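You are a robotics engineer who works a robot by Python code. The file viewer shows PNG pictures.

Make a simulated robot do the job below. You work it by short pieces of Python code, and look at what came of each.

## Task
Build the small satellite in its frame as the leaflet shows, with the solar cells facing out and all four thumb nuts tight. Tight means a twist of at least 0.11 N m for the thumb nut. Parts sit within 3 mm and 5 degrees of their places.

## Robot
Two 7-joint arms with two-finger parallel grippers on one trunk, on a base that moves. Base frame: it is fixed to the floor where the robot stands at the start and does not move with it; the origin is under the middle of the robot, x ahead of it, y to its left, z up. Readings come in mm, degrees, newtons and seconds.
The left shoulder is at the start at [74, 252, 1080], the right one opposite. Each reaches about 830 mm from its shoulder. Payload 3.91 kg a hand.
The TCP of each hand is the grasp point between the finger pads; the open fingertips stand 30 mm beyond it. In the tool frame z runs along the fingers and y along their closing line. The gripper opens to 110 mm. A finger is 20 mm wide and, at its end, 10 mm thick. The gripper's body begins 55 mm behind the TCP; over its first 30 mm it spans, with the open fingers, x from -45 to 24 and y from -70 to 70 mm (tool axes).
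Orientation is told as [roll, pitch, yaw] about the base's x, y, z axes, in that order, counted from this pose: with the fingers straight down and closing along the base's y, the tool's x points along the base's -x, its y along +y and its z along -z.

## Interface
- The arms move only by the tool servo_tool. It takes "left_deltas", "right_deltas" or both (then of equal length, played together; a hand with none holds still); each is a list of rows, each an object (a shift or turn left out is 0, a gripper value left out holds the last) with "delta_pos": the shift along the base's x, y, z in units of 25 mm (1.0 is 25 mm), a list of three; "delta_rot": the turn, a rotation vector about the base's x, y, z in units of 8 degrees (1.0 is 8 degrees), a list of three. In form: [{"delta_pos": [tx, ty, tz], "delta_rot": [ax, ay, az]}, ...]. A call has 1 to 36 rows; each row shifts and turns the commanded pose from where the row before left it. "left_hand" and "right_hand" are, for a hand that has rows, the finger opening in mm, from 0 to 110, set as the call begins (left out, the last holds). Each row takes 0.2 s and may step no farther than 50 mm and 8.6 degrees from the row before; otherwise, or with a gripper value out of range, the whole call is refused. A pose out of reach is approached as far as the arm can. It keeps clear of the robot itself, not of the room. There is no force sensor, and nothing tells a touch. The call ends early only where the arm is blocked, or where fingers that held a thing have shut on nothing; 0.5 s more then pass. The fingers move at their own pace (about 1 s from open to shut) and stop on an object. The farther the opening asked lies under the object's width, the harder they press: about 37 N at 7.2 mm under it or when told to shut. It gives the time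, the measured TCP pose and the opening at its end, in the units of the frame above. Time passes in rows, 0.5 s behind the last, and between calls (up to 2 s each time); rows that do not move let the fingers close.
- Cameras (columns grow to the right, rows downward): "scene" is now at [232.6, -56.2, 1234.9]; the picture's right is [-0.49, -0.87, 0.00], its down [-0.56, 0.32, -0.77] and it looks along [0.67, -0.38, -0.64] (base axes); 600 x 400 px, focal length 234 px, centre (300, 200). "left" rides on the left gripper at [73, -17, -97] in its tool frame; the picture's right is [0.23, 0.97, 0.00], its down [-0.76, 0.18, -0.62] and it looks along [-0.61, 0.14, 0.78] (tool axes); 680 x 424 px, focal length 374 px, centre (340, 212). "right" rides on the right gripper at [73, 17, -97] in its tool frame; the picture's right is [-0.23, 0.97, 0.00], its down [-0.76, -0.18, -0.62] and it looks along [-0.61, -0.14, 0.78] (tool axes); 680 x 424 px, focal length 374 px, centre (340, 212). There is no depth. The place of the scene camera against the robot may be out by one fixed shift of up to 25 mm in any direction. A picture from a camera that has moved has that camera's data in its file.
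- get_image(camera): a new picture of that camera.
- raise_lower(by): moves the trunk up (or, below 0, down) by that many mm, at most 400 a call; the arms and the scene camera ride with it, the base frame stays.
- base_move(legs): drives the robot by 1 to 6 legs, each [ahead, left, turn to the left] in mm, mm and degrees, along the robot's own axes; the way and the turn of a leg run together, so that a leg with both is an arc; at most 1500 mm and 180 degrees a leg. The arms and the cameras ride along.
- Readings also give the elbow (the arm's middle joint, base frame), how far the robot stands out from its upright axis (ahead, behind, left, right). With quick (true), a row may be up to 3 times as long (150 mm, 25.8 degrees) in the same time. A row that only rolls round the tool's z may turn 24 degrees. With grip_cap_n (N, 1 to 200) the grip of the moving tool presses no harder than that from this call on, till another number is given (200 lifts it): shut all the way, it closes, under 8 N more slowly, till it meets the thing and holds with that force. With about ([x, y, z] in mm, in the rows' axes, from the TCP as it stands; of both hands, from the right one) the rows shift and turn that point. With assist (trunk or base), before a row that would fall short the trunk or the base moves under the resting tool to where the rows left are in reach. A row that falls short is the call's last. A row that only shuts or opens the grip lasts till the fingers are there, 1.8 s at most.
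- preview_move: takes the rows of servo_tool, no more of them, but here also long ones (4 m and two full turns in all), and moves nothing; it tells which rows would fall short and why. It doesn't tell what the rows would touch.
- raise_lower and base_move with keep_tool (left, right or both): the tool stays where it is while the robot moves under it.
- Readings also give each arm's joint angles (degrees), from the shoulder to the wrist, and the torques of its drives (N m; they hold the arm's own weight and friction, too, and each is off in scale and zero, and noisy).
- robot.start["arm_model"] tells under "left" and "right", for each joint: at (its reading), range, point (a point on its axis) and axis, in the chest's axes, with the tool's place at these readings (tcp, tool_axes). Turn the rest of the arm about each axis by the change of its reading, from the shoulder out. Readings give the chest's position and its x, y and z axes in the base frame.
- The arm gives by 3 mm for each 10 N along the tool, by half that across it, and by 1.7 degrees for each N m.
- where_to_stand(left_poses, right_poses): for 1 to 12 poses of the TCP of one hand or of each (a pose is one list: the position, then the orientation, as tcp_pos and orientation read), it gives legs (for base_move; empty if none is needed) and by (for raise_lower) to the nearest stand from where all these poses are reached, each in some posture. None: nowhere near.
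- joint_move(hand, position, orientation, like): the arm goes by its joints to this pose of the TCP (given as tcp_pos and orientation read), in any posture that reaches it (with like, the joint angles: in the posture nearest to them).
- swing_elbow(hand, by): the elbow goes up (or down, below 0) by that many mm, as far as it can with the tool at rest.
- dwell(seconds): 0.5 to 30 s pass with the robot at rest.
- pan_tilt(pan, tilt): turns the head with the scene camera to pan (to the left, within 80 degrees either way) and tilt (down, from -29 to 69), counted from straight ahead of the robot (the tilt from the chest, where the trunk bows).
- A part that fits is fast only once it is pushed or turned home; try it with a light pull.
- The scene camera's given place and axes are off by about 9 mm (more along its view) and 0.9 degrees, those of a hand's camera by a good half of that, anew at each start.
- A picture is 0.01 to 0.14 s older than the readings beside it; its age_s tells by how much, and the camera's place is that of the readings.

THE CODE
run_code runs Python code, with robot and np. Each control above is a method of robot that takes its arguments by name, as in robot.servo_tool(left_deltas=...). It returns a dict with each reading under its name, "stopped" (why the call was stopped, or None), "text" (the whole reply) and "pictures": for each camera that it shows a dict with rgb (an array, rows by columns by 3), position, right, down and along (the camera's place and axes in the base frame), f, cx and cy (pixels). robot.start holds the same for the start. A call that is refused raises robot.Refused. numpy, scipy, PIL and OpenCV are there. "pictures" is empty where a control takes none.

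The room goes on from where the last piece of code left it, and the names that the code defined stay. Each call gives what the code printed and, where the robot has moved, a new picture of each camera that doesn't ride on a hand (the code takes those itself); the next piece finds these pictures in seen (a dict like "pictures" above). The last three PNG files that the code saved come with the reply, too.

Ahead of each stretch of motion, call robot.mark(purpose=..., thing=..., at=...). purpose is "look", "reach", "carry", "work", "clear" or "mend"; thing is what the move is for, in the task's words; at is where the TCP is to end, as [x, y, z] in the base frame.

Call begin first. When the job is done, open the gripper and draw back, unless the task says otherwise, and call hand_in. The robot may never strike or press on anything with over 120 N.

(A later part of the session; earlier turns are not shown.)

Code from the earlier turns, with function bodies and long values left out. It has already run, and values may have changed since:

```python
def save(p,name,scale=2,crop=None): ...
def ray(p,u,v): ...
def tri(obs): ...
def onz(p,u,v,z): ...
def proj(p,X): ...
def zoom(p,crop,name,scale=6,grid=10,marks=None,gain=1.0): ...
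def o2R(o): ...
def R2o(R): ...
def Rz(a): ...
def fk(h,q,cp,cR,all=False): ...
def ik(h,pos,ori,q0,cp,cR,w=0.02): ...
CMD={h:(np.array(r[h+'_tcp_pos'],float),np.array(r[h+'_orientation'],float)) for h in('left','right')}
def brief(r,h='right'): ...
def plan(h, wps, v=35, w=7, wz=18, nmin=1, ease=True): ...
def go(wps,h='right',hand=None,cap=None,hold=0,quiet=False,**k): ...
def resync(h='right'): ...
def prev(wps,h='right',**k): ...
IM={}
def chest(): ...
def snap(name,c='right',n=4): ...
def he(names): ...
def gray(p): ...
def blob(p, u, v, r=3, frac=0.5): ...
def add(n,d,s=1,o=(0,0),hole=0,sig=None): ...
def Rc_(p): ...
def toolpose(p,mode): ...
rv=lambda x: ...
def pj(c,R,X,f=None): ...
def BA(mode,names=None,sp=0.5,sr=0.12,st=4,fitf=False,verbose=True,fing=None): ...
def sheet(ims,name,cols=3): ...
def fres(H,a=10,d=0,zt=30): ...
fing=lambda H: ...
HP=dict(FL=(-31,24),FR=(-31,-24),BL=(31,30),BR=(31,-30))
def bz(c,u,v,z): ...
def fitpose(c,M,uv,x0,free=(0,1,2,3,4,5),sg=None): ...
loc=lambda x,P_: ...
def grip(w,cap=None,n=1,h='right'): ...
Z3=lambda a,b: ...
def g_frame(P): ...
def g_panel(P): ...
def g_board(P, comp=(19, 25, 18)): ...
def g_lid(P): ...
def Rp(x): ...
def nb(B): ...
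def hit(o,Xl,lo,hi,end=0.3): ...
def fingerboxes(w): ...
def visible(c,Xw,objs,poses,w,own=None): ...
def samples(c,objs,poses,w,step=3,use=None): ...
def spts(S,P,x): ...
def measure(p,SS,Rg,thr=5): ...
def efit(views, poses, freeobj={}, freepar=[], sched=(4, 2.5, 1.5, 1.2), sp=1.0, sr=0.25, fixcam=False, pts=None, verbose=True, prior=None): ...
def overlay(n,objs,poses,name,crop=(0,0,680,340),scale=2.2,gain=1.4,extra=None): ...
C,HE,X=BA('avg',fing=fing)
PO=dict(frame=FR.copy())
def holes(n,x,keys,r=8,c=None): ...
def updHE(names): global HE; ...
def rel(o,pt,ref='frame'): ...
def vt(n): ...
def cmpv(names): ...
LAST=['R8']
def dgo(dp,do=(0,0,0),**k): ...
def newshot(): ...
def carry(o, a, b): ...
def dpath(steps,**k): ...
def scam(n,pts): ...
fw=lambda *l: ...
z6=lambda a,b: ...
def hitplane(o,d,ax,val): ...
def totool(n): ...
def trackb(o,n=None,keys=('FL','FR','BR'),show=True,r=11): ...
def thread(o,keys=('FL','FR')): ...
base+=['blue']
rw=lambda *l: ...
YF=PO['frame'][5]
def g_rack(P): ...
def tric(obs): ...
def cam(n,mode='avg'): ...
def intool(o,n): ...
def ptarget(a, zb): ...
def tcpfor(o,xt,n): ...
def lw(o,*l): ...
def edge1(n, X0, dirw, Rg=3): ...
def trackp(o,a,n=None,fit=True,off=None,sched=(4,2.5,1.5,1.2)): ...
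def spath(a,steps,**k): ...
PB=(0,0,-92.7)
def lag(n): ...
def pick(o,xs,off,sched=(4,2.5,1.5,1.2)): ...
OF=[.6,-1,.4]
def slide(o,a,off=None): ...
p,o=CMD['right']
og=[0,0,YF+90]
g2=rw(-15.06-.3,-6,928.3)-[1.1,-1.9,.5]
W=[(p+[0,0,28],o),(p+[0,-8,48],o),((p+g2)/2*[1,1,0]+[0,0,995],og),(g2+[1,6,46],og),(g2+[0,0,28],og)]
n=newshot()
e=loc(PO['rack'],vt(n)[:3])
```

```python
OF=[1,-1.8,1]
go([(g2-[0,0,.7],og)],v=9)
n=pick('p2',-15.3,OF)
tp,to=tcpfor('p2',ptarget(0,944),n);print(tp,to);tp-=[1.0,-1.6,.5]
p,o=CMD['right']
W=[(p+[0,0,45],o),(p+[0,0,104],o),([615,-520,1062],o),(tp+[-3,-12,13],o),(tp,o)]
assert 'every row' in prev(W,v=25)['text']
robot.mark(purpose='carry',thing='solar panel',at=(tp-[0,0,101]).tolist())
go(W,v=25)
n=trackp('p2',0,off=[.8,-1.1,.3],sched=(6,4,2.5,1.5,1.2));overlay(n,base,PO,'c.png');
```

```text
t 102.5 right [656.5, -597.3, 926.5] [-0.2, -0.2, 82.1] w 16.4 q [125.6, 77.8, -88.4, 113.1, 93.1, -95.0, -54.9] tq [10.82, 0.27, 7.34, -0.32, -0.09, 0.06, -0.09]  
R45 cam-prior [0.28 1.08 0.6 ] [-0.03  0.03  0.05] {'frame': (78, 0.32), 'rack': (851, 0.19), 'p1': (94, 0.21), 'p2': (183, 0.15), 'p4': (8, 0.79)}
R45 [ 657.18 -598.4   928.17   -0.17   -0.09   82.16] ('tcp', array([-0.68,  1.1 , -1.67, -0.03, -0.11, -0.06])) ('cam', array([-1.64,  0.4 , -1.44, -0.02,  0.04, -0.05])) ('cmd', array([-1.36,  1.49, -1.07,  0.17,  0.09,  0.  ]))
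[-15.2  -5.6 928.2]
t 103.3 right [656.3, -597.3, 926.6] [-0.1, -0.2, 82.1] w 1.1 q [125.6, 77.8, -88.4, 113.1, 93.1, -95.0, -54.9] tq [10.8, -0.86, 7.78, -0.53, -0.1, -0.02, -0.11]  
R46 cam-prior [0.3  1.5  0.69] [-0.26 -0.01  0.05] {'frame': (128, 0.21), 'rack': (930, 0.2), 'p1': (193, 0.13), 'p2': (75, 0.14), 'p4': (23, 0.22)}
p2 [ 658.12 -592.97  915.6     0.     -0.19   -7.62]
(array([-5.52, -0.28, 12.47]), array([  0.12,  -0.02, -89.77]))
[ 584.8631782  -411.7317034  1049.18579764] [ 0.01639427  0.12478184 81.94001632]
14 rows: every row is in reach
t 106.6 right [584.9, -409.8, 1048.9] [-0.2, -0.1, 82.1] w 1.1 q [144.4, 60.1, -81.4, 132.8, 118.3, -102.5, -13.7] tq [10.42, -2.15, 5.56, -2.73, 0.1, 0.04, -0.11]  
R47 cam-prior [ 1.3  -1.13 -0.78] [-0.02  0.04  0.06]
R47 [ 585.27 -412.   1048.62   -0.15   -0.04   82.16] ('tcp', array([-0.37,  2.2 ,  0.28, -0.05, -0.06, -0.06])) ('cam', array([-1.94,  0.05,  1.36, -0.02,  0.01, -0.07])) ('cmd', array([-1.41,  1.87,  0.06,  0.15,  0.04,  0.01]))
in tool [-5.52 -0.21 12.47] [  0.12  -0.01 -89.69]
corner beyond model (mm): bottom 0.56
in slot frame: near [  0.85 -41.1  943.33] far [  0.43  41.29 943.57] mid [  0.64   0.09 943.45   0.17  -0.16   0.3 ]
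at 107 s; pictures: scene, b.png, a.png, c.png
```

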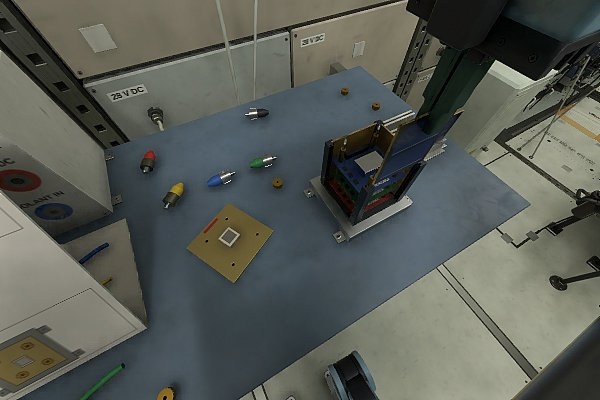

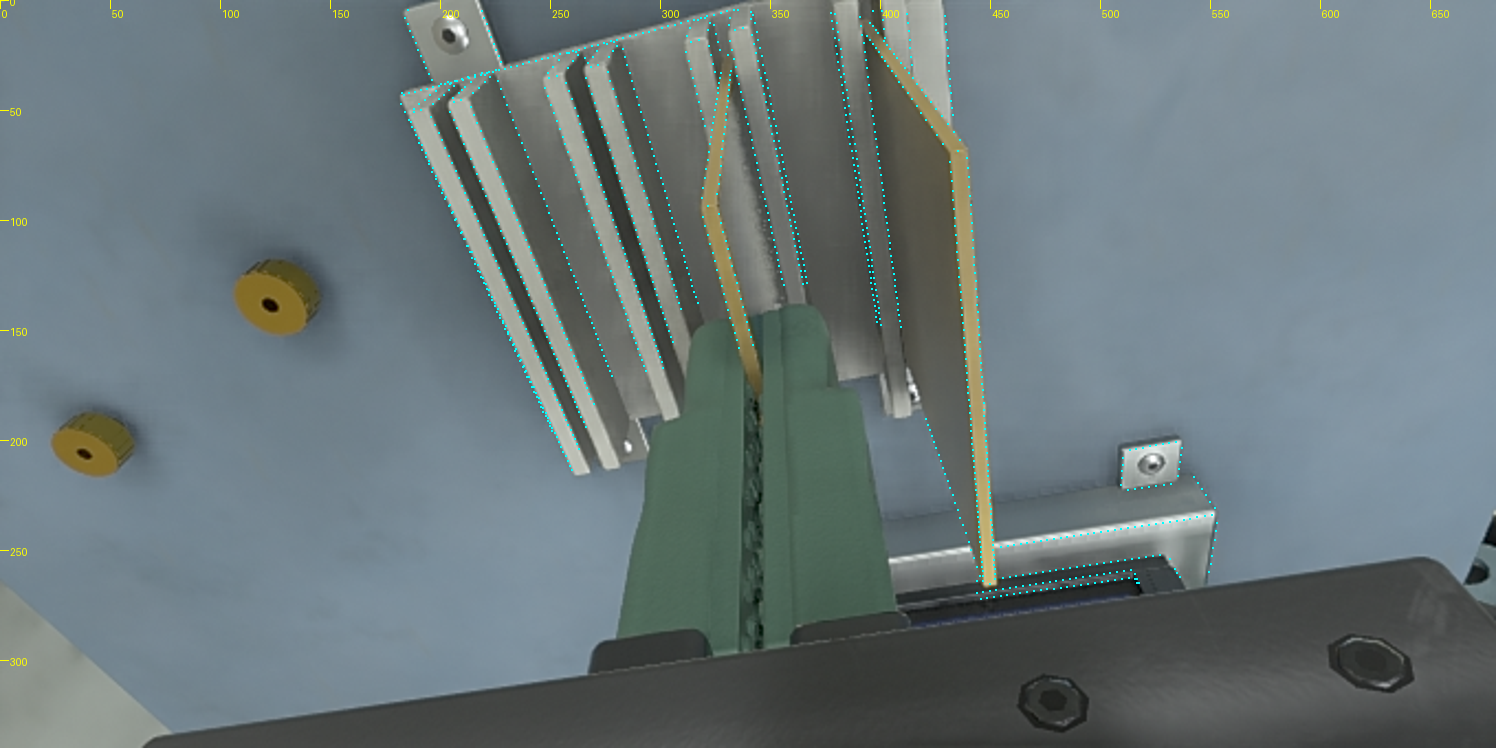

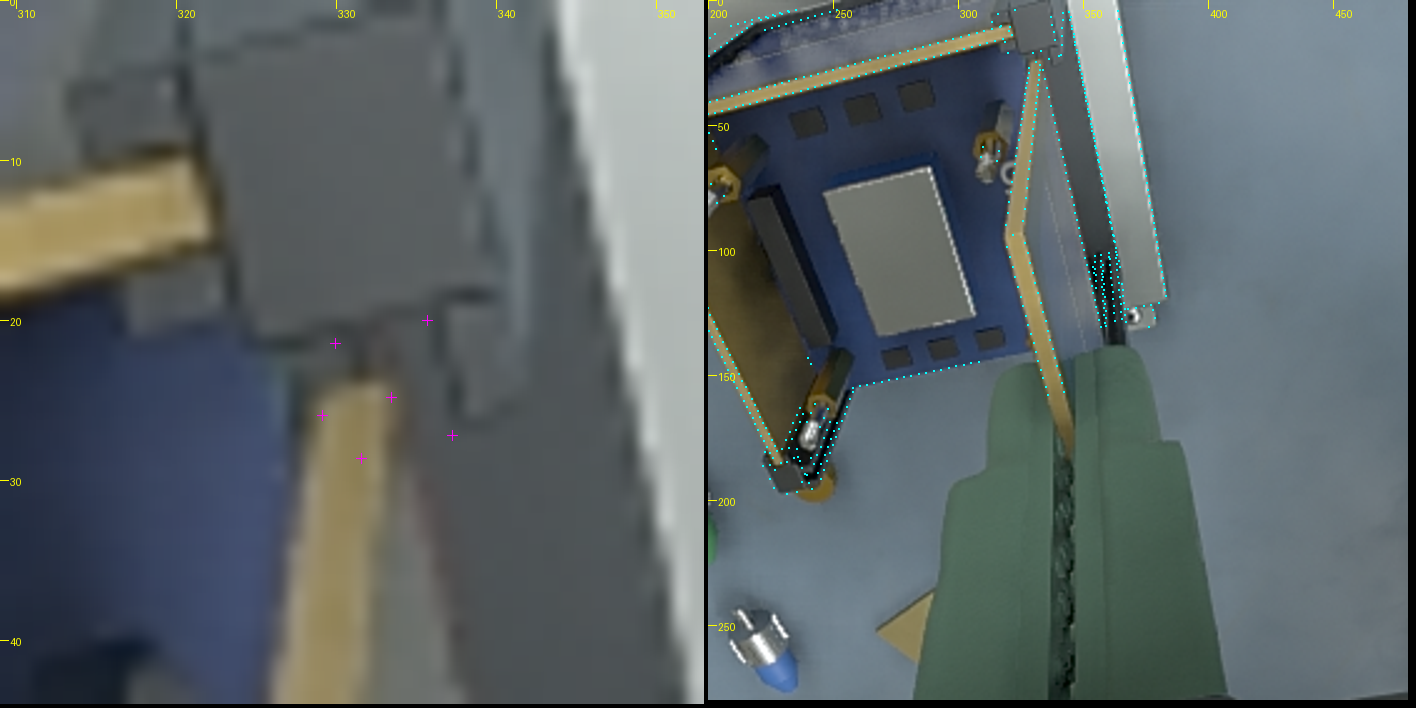

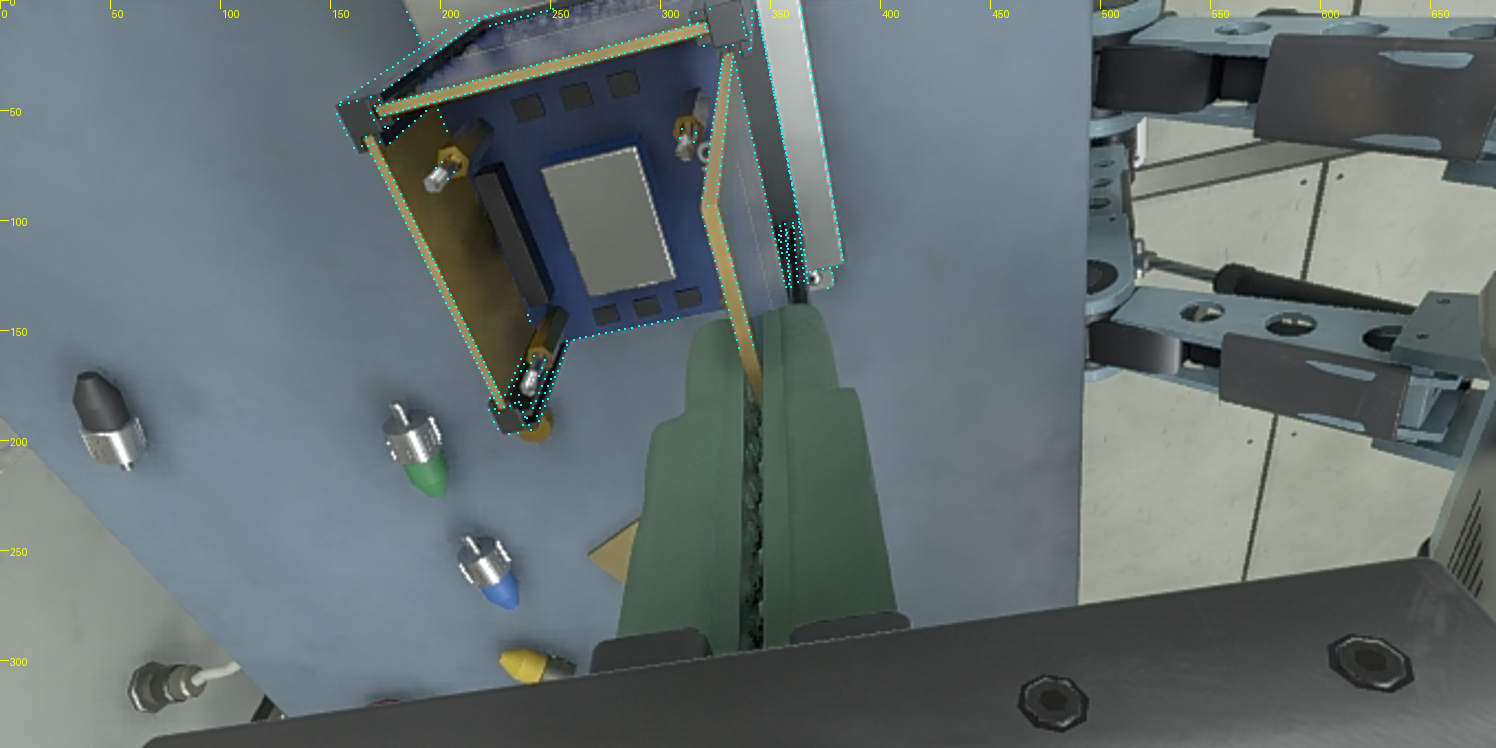

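```python
OF=[1,-1.1,0]
spath(0,[(-.45,.1,-3.6,0,0,-.1)],v=2);n=trackp('p2',0,off=OF)
```

```text
t 107.3 right [584.9, -410.8, 1045.4] [-0.2, -0.2, 82.1] w 1.1 q [144.0, 60.3, -81.5, 133.1, 118.0, -102.2, -13.7] tq [10.03, -1.7, 5.52, -3.13, -0.06, -0.03, -0.07]  
R48 cam-prior [ 0.29 -1.36  0.24] [0.02 0.05 0.05]
R48 [ 584.75 -411.75 1045.9    -0.17   -0.09   82.16] ('tcp', array([ 0.15,  0.95, -0.5 , -0.03, -0.11, -0.06])) ('cam', array([-0.42,  1.66,  0.01, -0.08,  0.13, -0.05])) ('cmd', array([-1.31,  1.78, -0.81,  0.17,  0.09, -0.09]))
in tool [-5.52 -0.22 12.47] [  0.12  -0.01 -89.7 ]
corner beyond model (mm): bottom 0.73
in slot frame: near [  0.33 -40.85 940.58] far [ -0.09  41.55 940.88] mid [  0.12   0.35 940.73   0.21  -0.17   0.29]
at 107 s; pictures: scene, a.png
```

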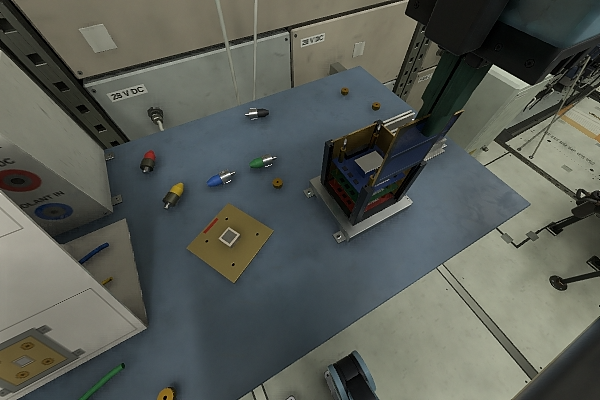

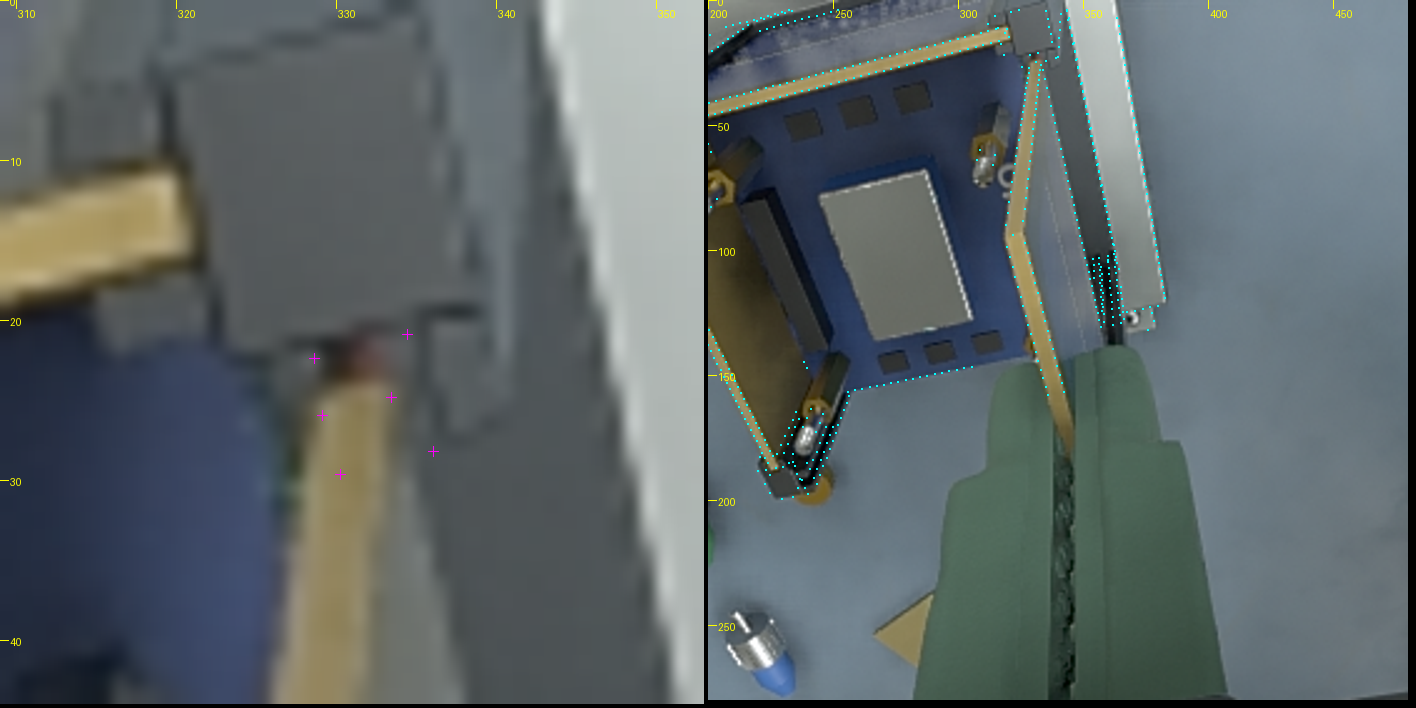

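```python
spath(0,[(-.28,0,-1.5,0,0,-.05),(0,0,-4.5)],v=1.3,ease=False);n=trackp('p2',0,off=OF);print(lag(n))
```

```text
t 108.6 right [583.9, -410.0, 1039.7] [-0.1, 0.1, 82.3] w 1.1 q [143.3, 60.5, -81.8, 133.8, 117.1, -101.6, -13.5] tq [9.91, -2.27, 5.49, -2.86, -0.01, 0.04, -0.11]  
R49 cam-prior [ 0.28 -1.36 -0.56] [ 0.07 -0.02 -0.05]
R49 [ 584.52 -411.43 1039.68   -0.14    0.     82.19] ('tcp', array([-0.62,  1.43,  0.02,  0.04,  0.1 ,  0.11])) ('cam', array([-0.13,  1.09,  0.91, -0.02,  0.05, -0.01])) ('cmd', array([-1.37,  1.5 , -0.59,  0.14, -0.  , -0.17]))
in tool [-5.51 -0.26 12.47] [  0.12   0.   -89.77]
corner beyond model (mm): bottom 0.85
in slot frame: near [  0.01 -40.73 934.42] far [ -0.36  41.67 934.59] mid [ -0.17   0.47 934.5    0.12  -0.13   0.26]
0.5892112107012508
at 109 s; pictures: scene, a.png
```

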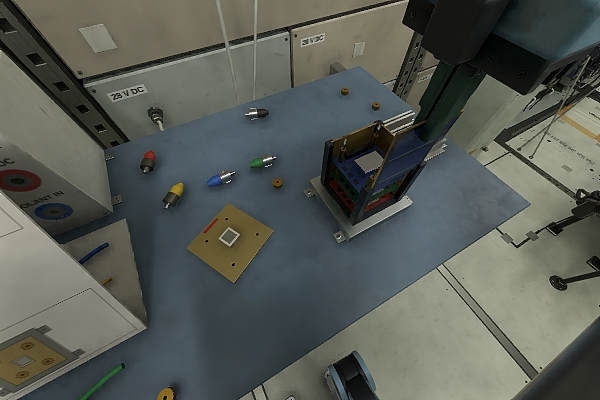

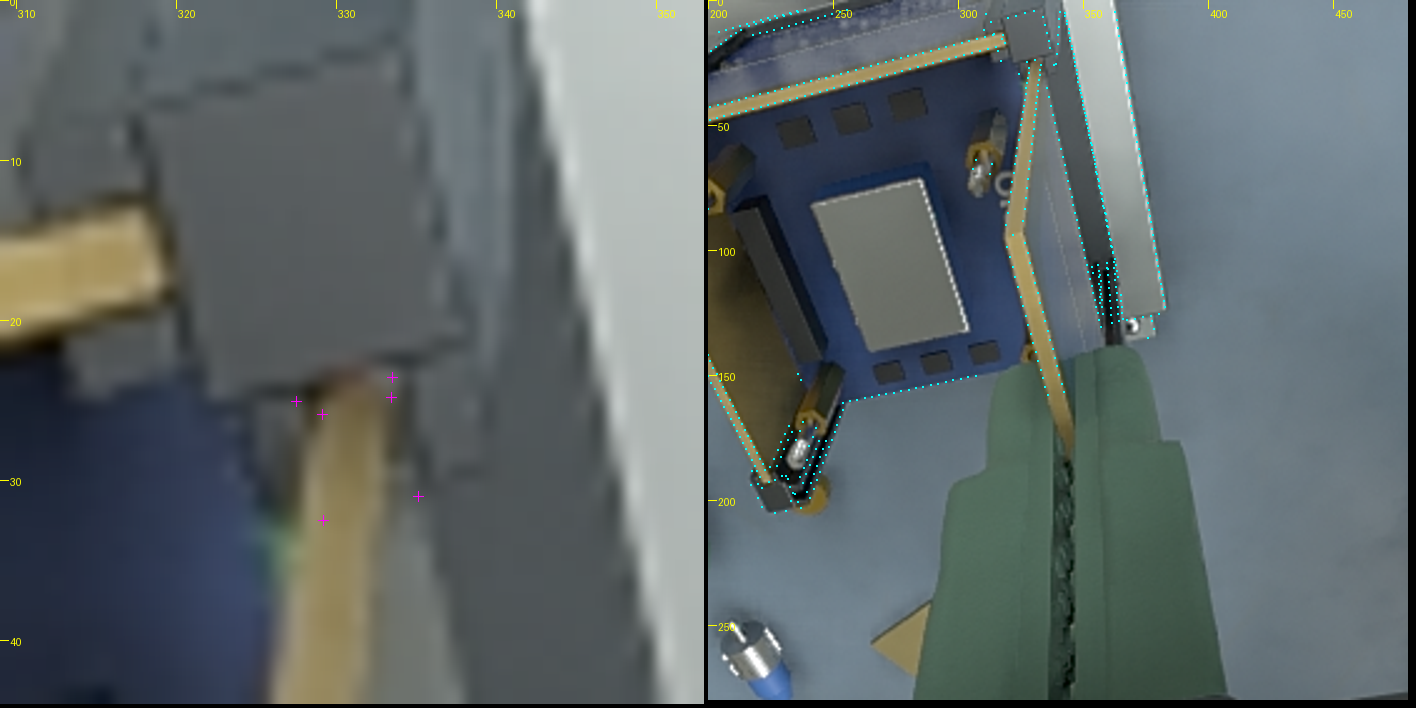

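```python
p,o=CMD['right'];assert 'every row' in prev([(p-[0,0,95],o)],v=7)['text']
n=slide('p2',0,OF)
```

```text
14 rows: every row is in reach
t 110.2 right [583.1, -409.0, 1010.2] [-0.1, 0.0, 82.3] w 1.1 q [141.0, 61.9, -85.0, 136.6, 112.8, -98.3, -13.6] tq [10.32, -1.48, 5.64, -2.45, -0.02, -0.04, -0.08]  
R50 cam-prior [ 1.   -1.98 -1.12] [-0.02  0.07  0.  ]
R50 [ 584.32 -411.82 1009.08   -0.13   -0.06   82.23] ('tcp', array([-1.22,  2.82,  1.12,  0.03,  0.06,  0.07])) ('cam', array([-0.52,  1.22,  1.23, -0.17, -0.12, -0.07])) ('cmd', array([-1.12,  1.65,  0.01,  0.13,  0.06, -0.22]))
in tool [-5.51 -0.26 12.47] [  0.12   0.   -89.77]
corner beyond model (mm): bottom -0.28
in slot frame: near [ -0.12 -41.04 903.78] far [ -0.55  41.36 904.04] mid [ -0.33   0.16 903.91   0.18  -0.13   0.3 ]
t 112.2 right [584.4, -409.7, 947.5] [-0.2, -0.1, 82.0] w 1.1 q [132.9, 63.4, -88.9, 140.5, 102.0, -93.2, -12.8] tq [8.75, -1.52, 5.0, -0.81, 0.24, 0.19, -0.03]  
R51 cam-prior [ 0.95 -1.17  0.23] [0.   0.21 0.07]
R51 [ 584.6  -411.68  948.22   -0.02   -0.02   82.15] ('tcp', array([-0.2 ,  1.98, -0.72, -0.18, -0.08, -0.15])) ('cam', array([-0.82,  0.28,  0.44, -0.23,  0.03,  0.  ])) ('cmd', array([-1.18,  1.46, -1.55,  0.02,  0.02, -0.13]))
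in tool [-5.51 -0.26 12.47] [  0.12   0.   -89.77]
corner beyond model (mm): bottom -1.02
in slot frame: near [ -0.12 -40.92 842.95] far [ -0.43  41.48 843.16] mid [ -0.28   0.28 843.05   0.15  -0.01   0.21]
lag -0.008550890895548946 1.5473776971961115
at 112 s; pictures: scene, a.png
```

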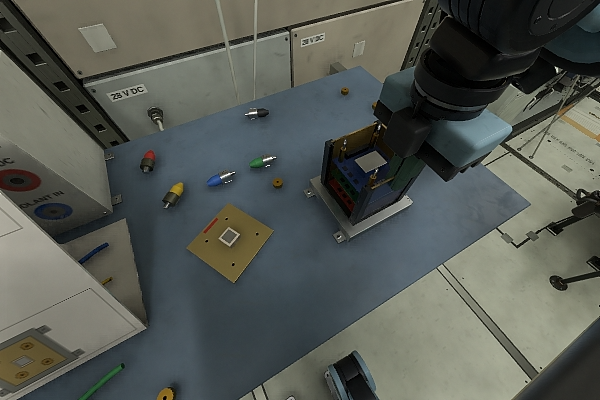

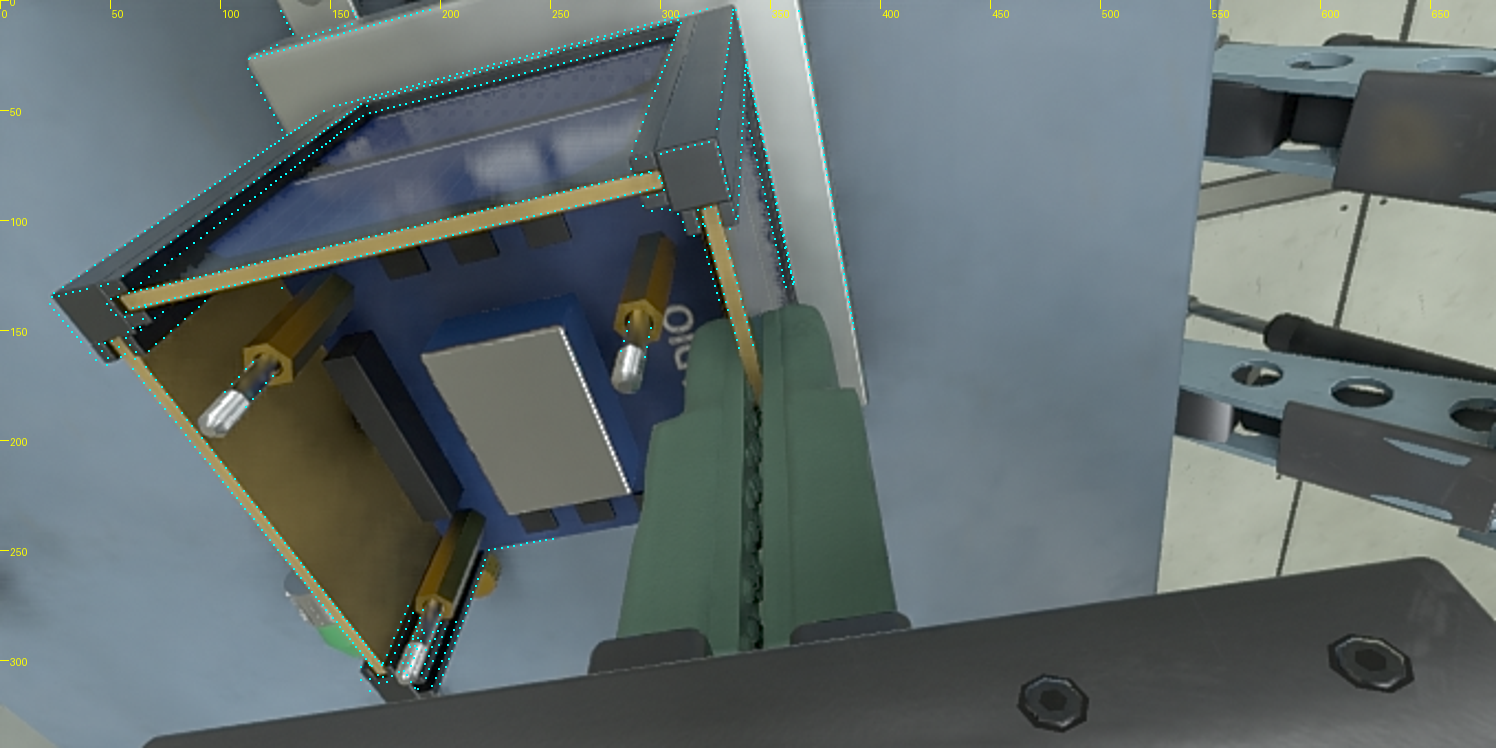

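```python
PO['p2']=ptarget(0,843.3)
p,o=CMD['right'];og=[0,0,YF+90]
g1=rw(-45.18-.3,-9.7,927.7)-[1.3,-1.5,.5]
W=[(p+[0,0,28],o),(p+[0,-4,48],o),((p+g1)/2*[1,1,0]+[0,0,995],og),(g1+[-1,6,46],og),(g1+[0,0,28],og),(g1+[0,0,8],og)]
assert 'every row' in prev(W+[(g1,og)],v=25)['text']
robot.mark(purpose='clear',thing='solar panel',at=(p+[0,0,45]).tolist())
go([(p+[0,0,1.5],o)],hand=16,nmin=2)
robot.mark(purpose='reach',thing='solar panel',at=g1.tolist())
go(W+[(g1,og)],v=16)
n=pick('p1',-45.4,[1.2,-.8,1.4])
tp,to=tcpfor('p1',ptarget(-90,944),n);print(tp,to);tp-=[.6,.2,.8]
p,o=CMD['right'];o1=[0,0,YF-.15]
W=[(p+[0,0,45],o),(p+[0,0,104],o),([622,-515,1072],[0,0,YF+52]),(tp+[0,-25,22],[0,0,YF+6]),(tp,o1)]
assert 'every row' in prev(W,v=25)['text']
robot.mark(purpose='carry',thing='solar panel',at=(tp-[0,0,101]).tolist())
go(W,v=25)
n=trackp('p1',-90,off=[.2,.2,.5]);overlay(n,base,PO,'c.png');
```

```text
12 rows: every row is in reach
t 113.1 right [584.2, -409.6, 947.6] [-0.2, -0.1, 82.0] w 16.3 q [132.9, 63.4, -88.9, 140.6, 102.0, -93.2, -12.7] tq [10.59, -1.6, 5.44, -1.87, 0.01, -0.12, -0.06]  
t 117.0 right [624.4, -597.1, 928.0] [-0.1, 0.0, 82.0] w 16.3 q [125.0, 82.9, -87.1, 118.9, 93.5, -95.6, -54.1] tq [9.61, 0.4, 7.25, 0.22, -0.04, 0.03, -0.01]  
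R52 cam-prior [ 0.16 -0.43 -0.83] [-0.01  0.04  0.03] {'frame': (75, 0.36), 'rack': (990, 0.16), 'p1': (122, 0.27), 'p4': (3, 0.63)}
R52 [ 625.72 -598.67  928.69   -0.09    0.04   82.07] ('tcp', array([-1.32,  1.57, -0.69, -0.01, -0.04, -0.07])) ('cam', array([-1.18,  0.89, -0.39, -0.07,  0.01,  0.  ])) ('cmd', array([-0.44,  1.81, -1.49,  0.09, -0.04,  0.1 ]))
[-46.3 -10.1 928.7]
t 117.8 right [624.4, -597.1, 928.3] [-0.2, 0.0, 82.0] w 1.1 q [125.1, 83.0, -87.1, 119.0, 93.5, -95.6, -54.1] tq [8.79, -0.26, 7.45, -0.54, 0.04, -0.04, -0.05]  
R53 cam-prior [-0.43  0.04 -1.07] [-0.14 -0.13  0.  ] {'frame': (79, 0.28), 'rack': (1089, 0.16), 'p1': (68, 0.18), 'p4': (8, 0.31)}
p1 [ 627.35 -588.73  915.6     0.     -0.45   -8.04]
(array([-9.87, -0.38, 12.99]), array([  0.15,  -0.08, -90.07]))
[ 628.76297117 -364.81075877 1049.71590236] [ 0.08279216  0.14684958 -7.76246104]
21 rows: every row is in reach
t 122.5 right [627.7, -364.6, 1049.4] [-0.1, 0.2, -8.0] w 1.1 q [149.0, 48.9, -90.0, 124.7, 117.2, -96.7, 77.1] tq [11.73, -2.01, 6.02, -3.48, -0.07, 0.05, -0.09]  
R54 cam-prior [-0.11  0.43  0.56] [-0.03 -0.06  0.01]
R54 [ 627.94 -365.11 1050.23   -0.16    0.11   -7.94] ('tcp', array([-0.24,  0.51, -0.83,  0.06,  0.09, -0.06])) ('cam', array([ 0.24, -1.28, -0.46, -0.02,  0.03,  0.05])) ('cmd', array([ 0.23,  0.1 , -1.32,  0.16, -0.11, -0.05]))
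in tool [-9.87 -0.22 12.99] [  0.15   0.07 -89.7 ]
corner beyond model (mm): bottom 0.41
in slot frame: near [  0.62 -41.9  944.5 ] far [  0.34  40.49 944.56] mid [  0.48  -0.7  944.53   0.04  -0.09   0.19]
at 122 s; pictures: scene, b.png, a.png, c.png
```

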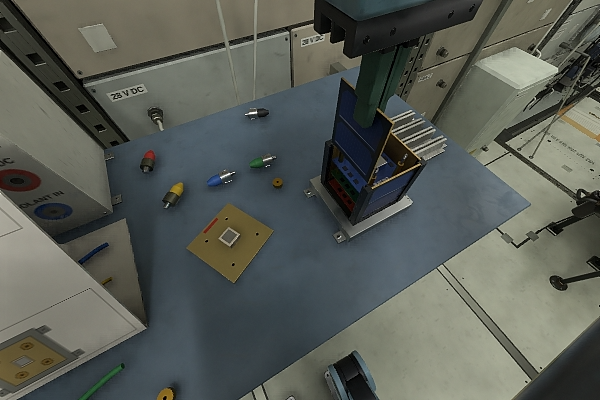

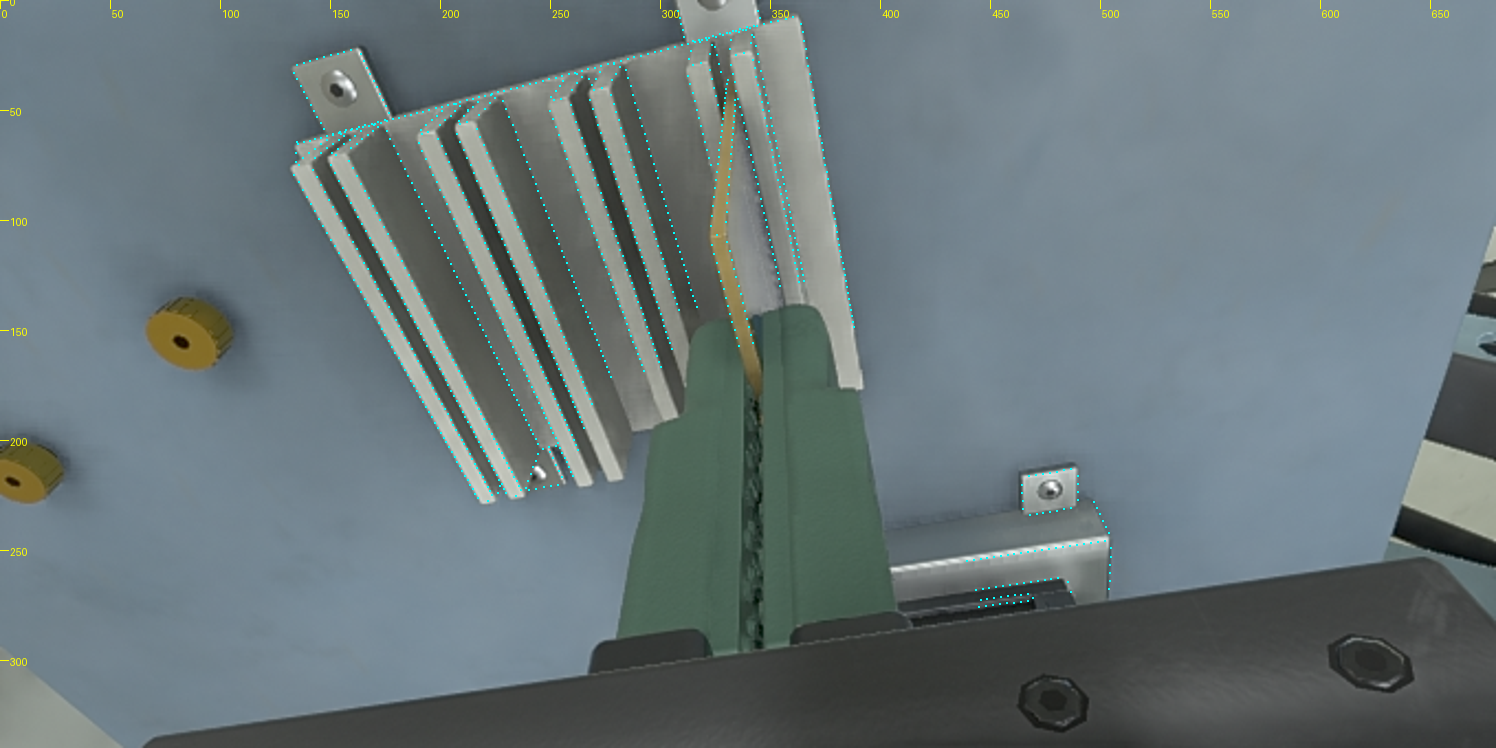

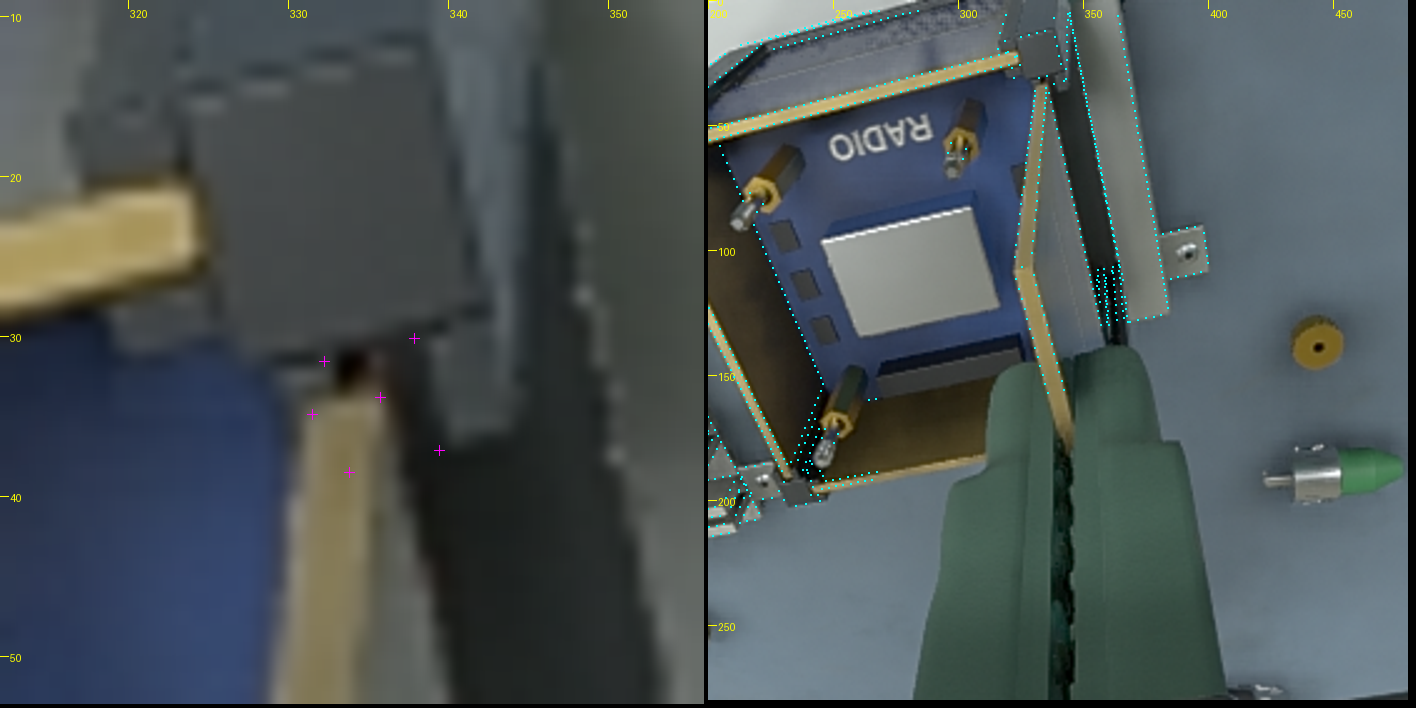

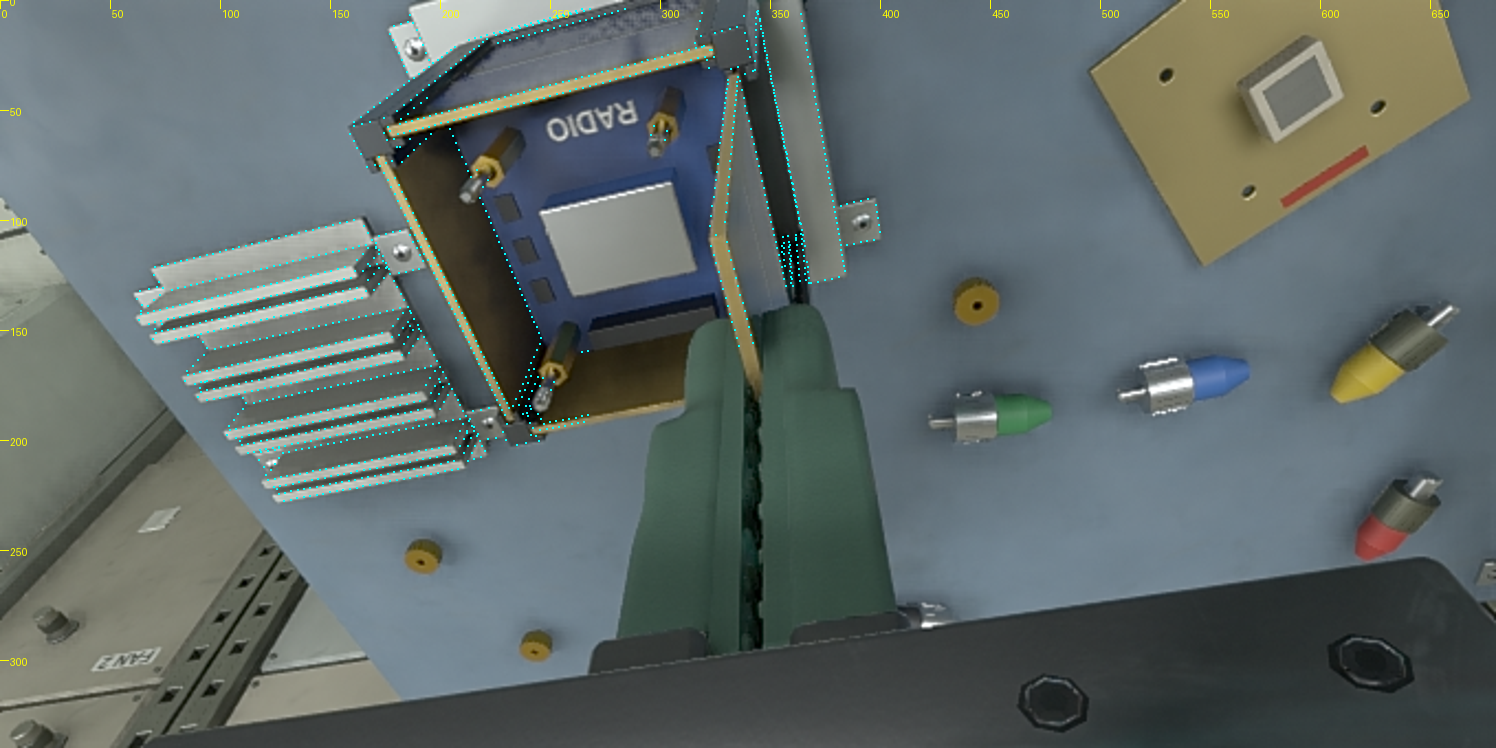

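```python
OF=[.2,.2,.5]
spath(-90,[(-.55,.45,-4.3)],v=2);n=trackp('p1',-90,off=OF)
```

```text
t 123.4 right [628.0, -365.7, 1045.2] [-0.1, 0.2, -7.8] w 1.1 q [148.4, 48.7, -90.2, 125.0, 116.6, -96.2, 77.3] tq [12.34, -1.28, 6.25, -3.05, -0.07, 0.01, -0.02]  
R55 cam-prior [-0.01  1.07  0.41] [-0.03 -0.08 -0.02]
R55 [ 628.73 -363.84 1045.42   -0.11    0.11   -7.84] ('tcp', array([-0.73, -1.86, -0.22,  0.01,  0.09,  0.04])) ('cam', array([ 0.51, -0.11, -0.83,  0.03,  0.07,  0.  ])) ('cmd', array([-0.05, -0.69, -0.8 ,  0.11, -0.11, -0.15]))
in tool [-9.87 -0.27 12.99] [  0.15   0.06 -89.77]
corner beyond model (mm): bottom 0.52
in slot frame: near [ -0.76 -41.3  939.68] far [ -1.09  41.1  939.73] mid [ -0.92  -0.1  939.71   0.03  -0.06   0.23]
at 123 s; pictures: scene, a.png
```

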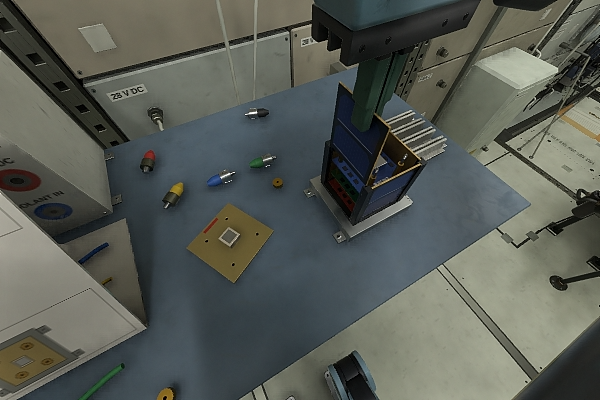

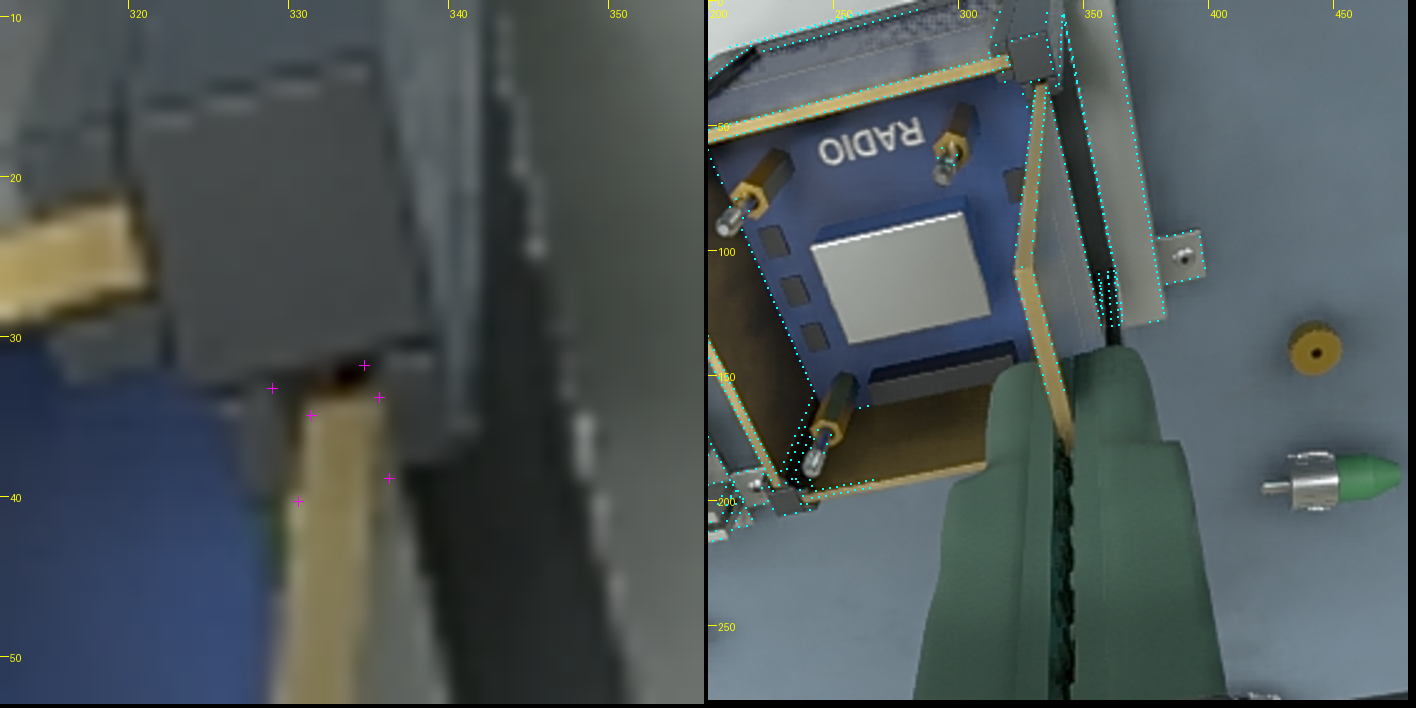

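```python
spath(-90,[(.35,0,-.6,0,0,-.05),(0,0,-4)],v=1.1,ease=False);n=trackp('p1',-90,off=OF);print(lag(n))
```

```text
t 124.6 right [629.6, -365.0, 1040.8] [-0.1, 0.3, -7.8] w 1.1 q [147.9, 48.9, -90.4, 125.3, 116.0, -95.9, 77.2] tq [11.88, -1.88, 6.26, -3.39, -0.18, 0.08, -0.09]  
R56 cam-prior [-0.48  0.71  0.42] [ 0.   -0.13 -0.05]
R56 [ 629.03 -364.63 1041.29   -0.11    0.15   -7.83] ('tcp', array([ 0.57, -0.37, -0.49,  0.01,  0.15,  0.03])) ('cam', array([-0.01, -0.92, -0.69, -0.04,  0.12,  0.07])) ('cmd', array([-0.4 , -0.24, -1.28,  0.11, -0.15, -0.21]))
in tool [-9.87 -0.25 12.99] [  0.15   0.05 -89.76]
corner beyond model (mm): bottom 0.64
in slot frame: near [ -0.02 -40.97 935.58] far [ -0.37  41.43 935.57] mid [ -0.2    0.23 935.58  -0.01  -0.06   0.25]
1.2755713042001844
at 125 s; pictures: scene, a.png
```

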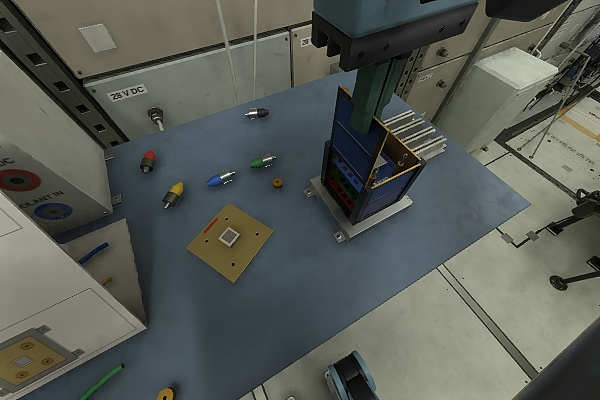

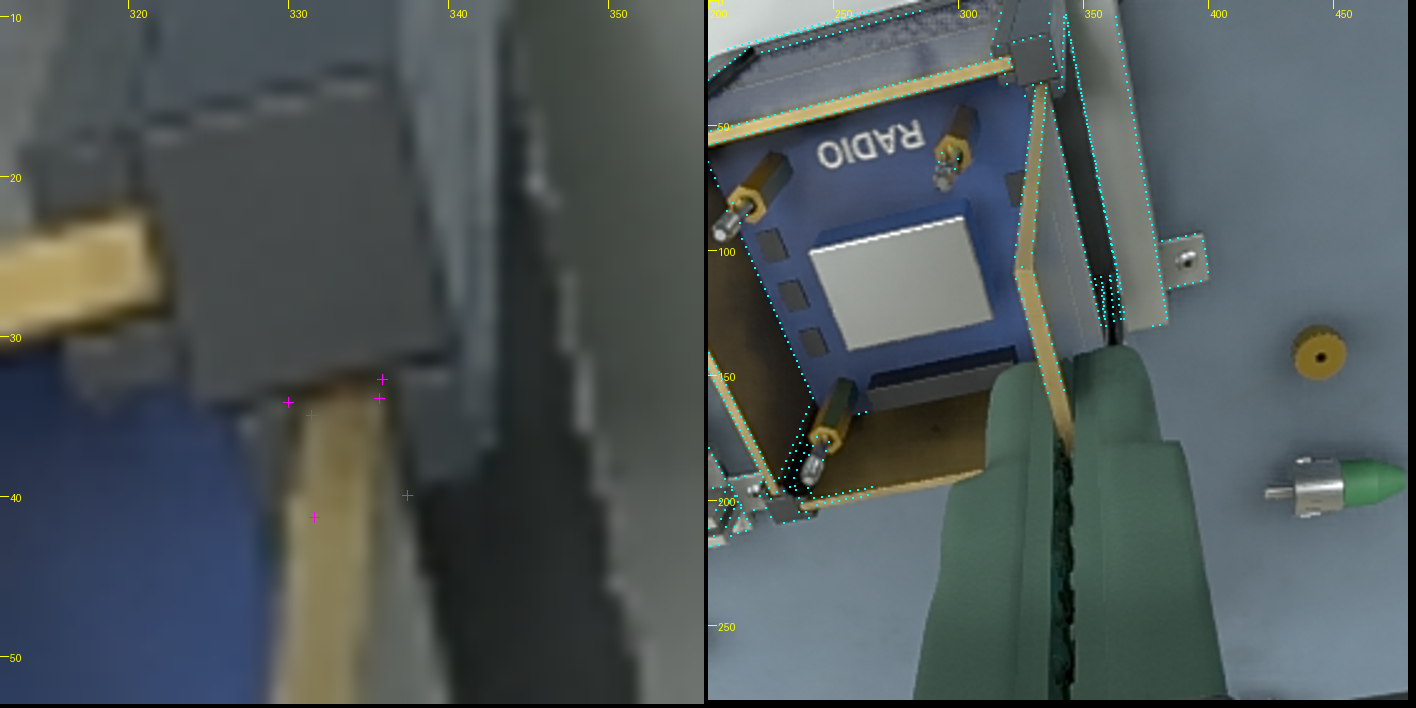

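```python
spath(-90,[(0,-.1,-7)],v=2.5);n=trackp('p1',-90,fit=False,off=OF);l0=lag(n);assert l0<2
e=rel('p1',PB,'slot')
spath(-90,[(-e[0]*.3,-e[1]*.3,843.3-2-e[2])],v=7);n=trackp('p1',-90,fit=False,off=OF);print('lag',l0,lag(n));overlay(n,base,PO,'a.png')
# lid from the earlier picture
m='R54'
hl={k:blob(IM[m],u/2.2,v/2.2,6)[:2] for k,(u,v) in dict(BL=(1166,76),FL=(1249,192),FR=(1378,107)).items()}
x,e=fitpose(C[m],[(*HP[k],0) for k in hl]+[(50,50,0),(-50,50,0),(-50,-50,0)],list(hl.values())+[(1089/2.2,72/2.2),(1204/2.2,266/2.2),(1470/2.2,98/2.2)],PO['lid'],(0,1,2,5));print(x,e.round(1));PO['lid']=x
```

```text
t 125.5 right [628.7, -364.7, 1033.9] [-0.1, 0.2, -7.8] w 1.1 q [147.1, 49.1, -90.7, 126.0, 115.1, -95.3, 77.5] tq [12.25, -0.92, 6.53, -2.99, -0.04, 0.0, -0.04]  
R57 cam-prior [-0.28  0.5   0.57] [0. 0. 0.]
R57 [ 629.01 -364.44 1034.18   -0.09    0.14   -7.86] ('tcp', array([-0.31, -0.26, -0.28, -0.01,  0.06,  0.06])) ('cam', array([ 0.87, -0.75, -0.86,  0.01, -0.06, -0.07])) ('cmd', array([-0.47, -0.42, -1.17,  0.09, -0.14, -0.17]))
in tool [-9.87 -0.25 12.99] [  0.15   0.05 -89.76]
corner beyond model (mm): bottom -0.81
in slot frame: near [ -0.25 -41.   928.46] far [ -0.56  41.4  928.47] mid [ -0.41   0.2  928.47   0.    -0.04   0.21]
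t 128.4 right [628.1, -364.6, 949.0] [-0.1, 0.1, -7.8] w 1.1 q [138.3, 50.4, -97.0, 131.6, 102.4, -87.6, 79.8] tq [11.17, -1.25, 5.32, -1.57, -0.03, 0.04, -0.1]  
R58 cam-prior [ 0.35  0.01 -0.48] [-0.17 -0.01  0.04]
R58 [ 628.85 -365.    948.4    -0.28   -0.     -7.85] ('tcp', array([-0.75,  0.4 ,  0.6 ,  0.18,  0.1 ,  0.05])) ('cam', array([-0.  ,  0.06,  0.19,  0.16, -0.04, -0.13])) ('cmd', array([-0.39,  0.03, -2.55,  0.28,  0.  , -0.18]))
in tool [-9.87 -0.25 12.99] [  0.15   0.05 -89.76]
corner beyond model (mm): bottom 1.4
in slot frame: near [  0.68 -40.81 842.61] far [  0.36  41.59 842.82] mid [  0.52   0.39 842.71   0.15  -0.23   0.22]
lag 1.1660133201194185 2.554828059101169
[ 695.09694961 -188.82482917  822.78194787    0.            0.         -159.30853055] [-0.3 -0.  -0.1  0.1  0.  -0.2  0.5  0.1 -0.1  0.1  0.1 -0. ]
at 128 s; pictures: scene, a.png
```

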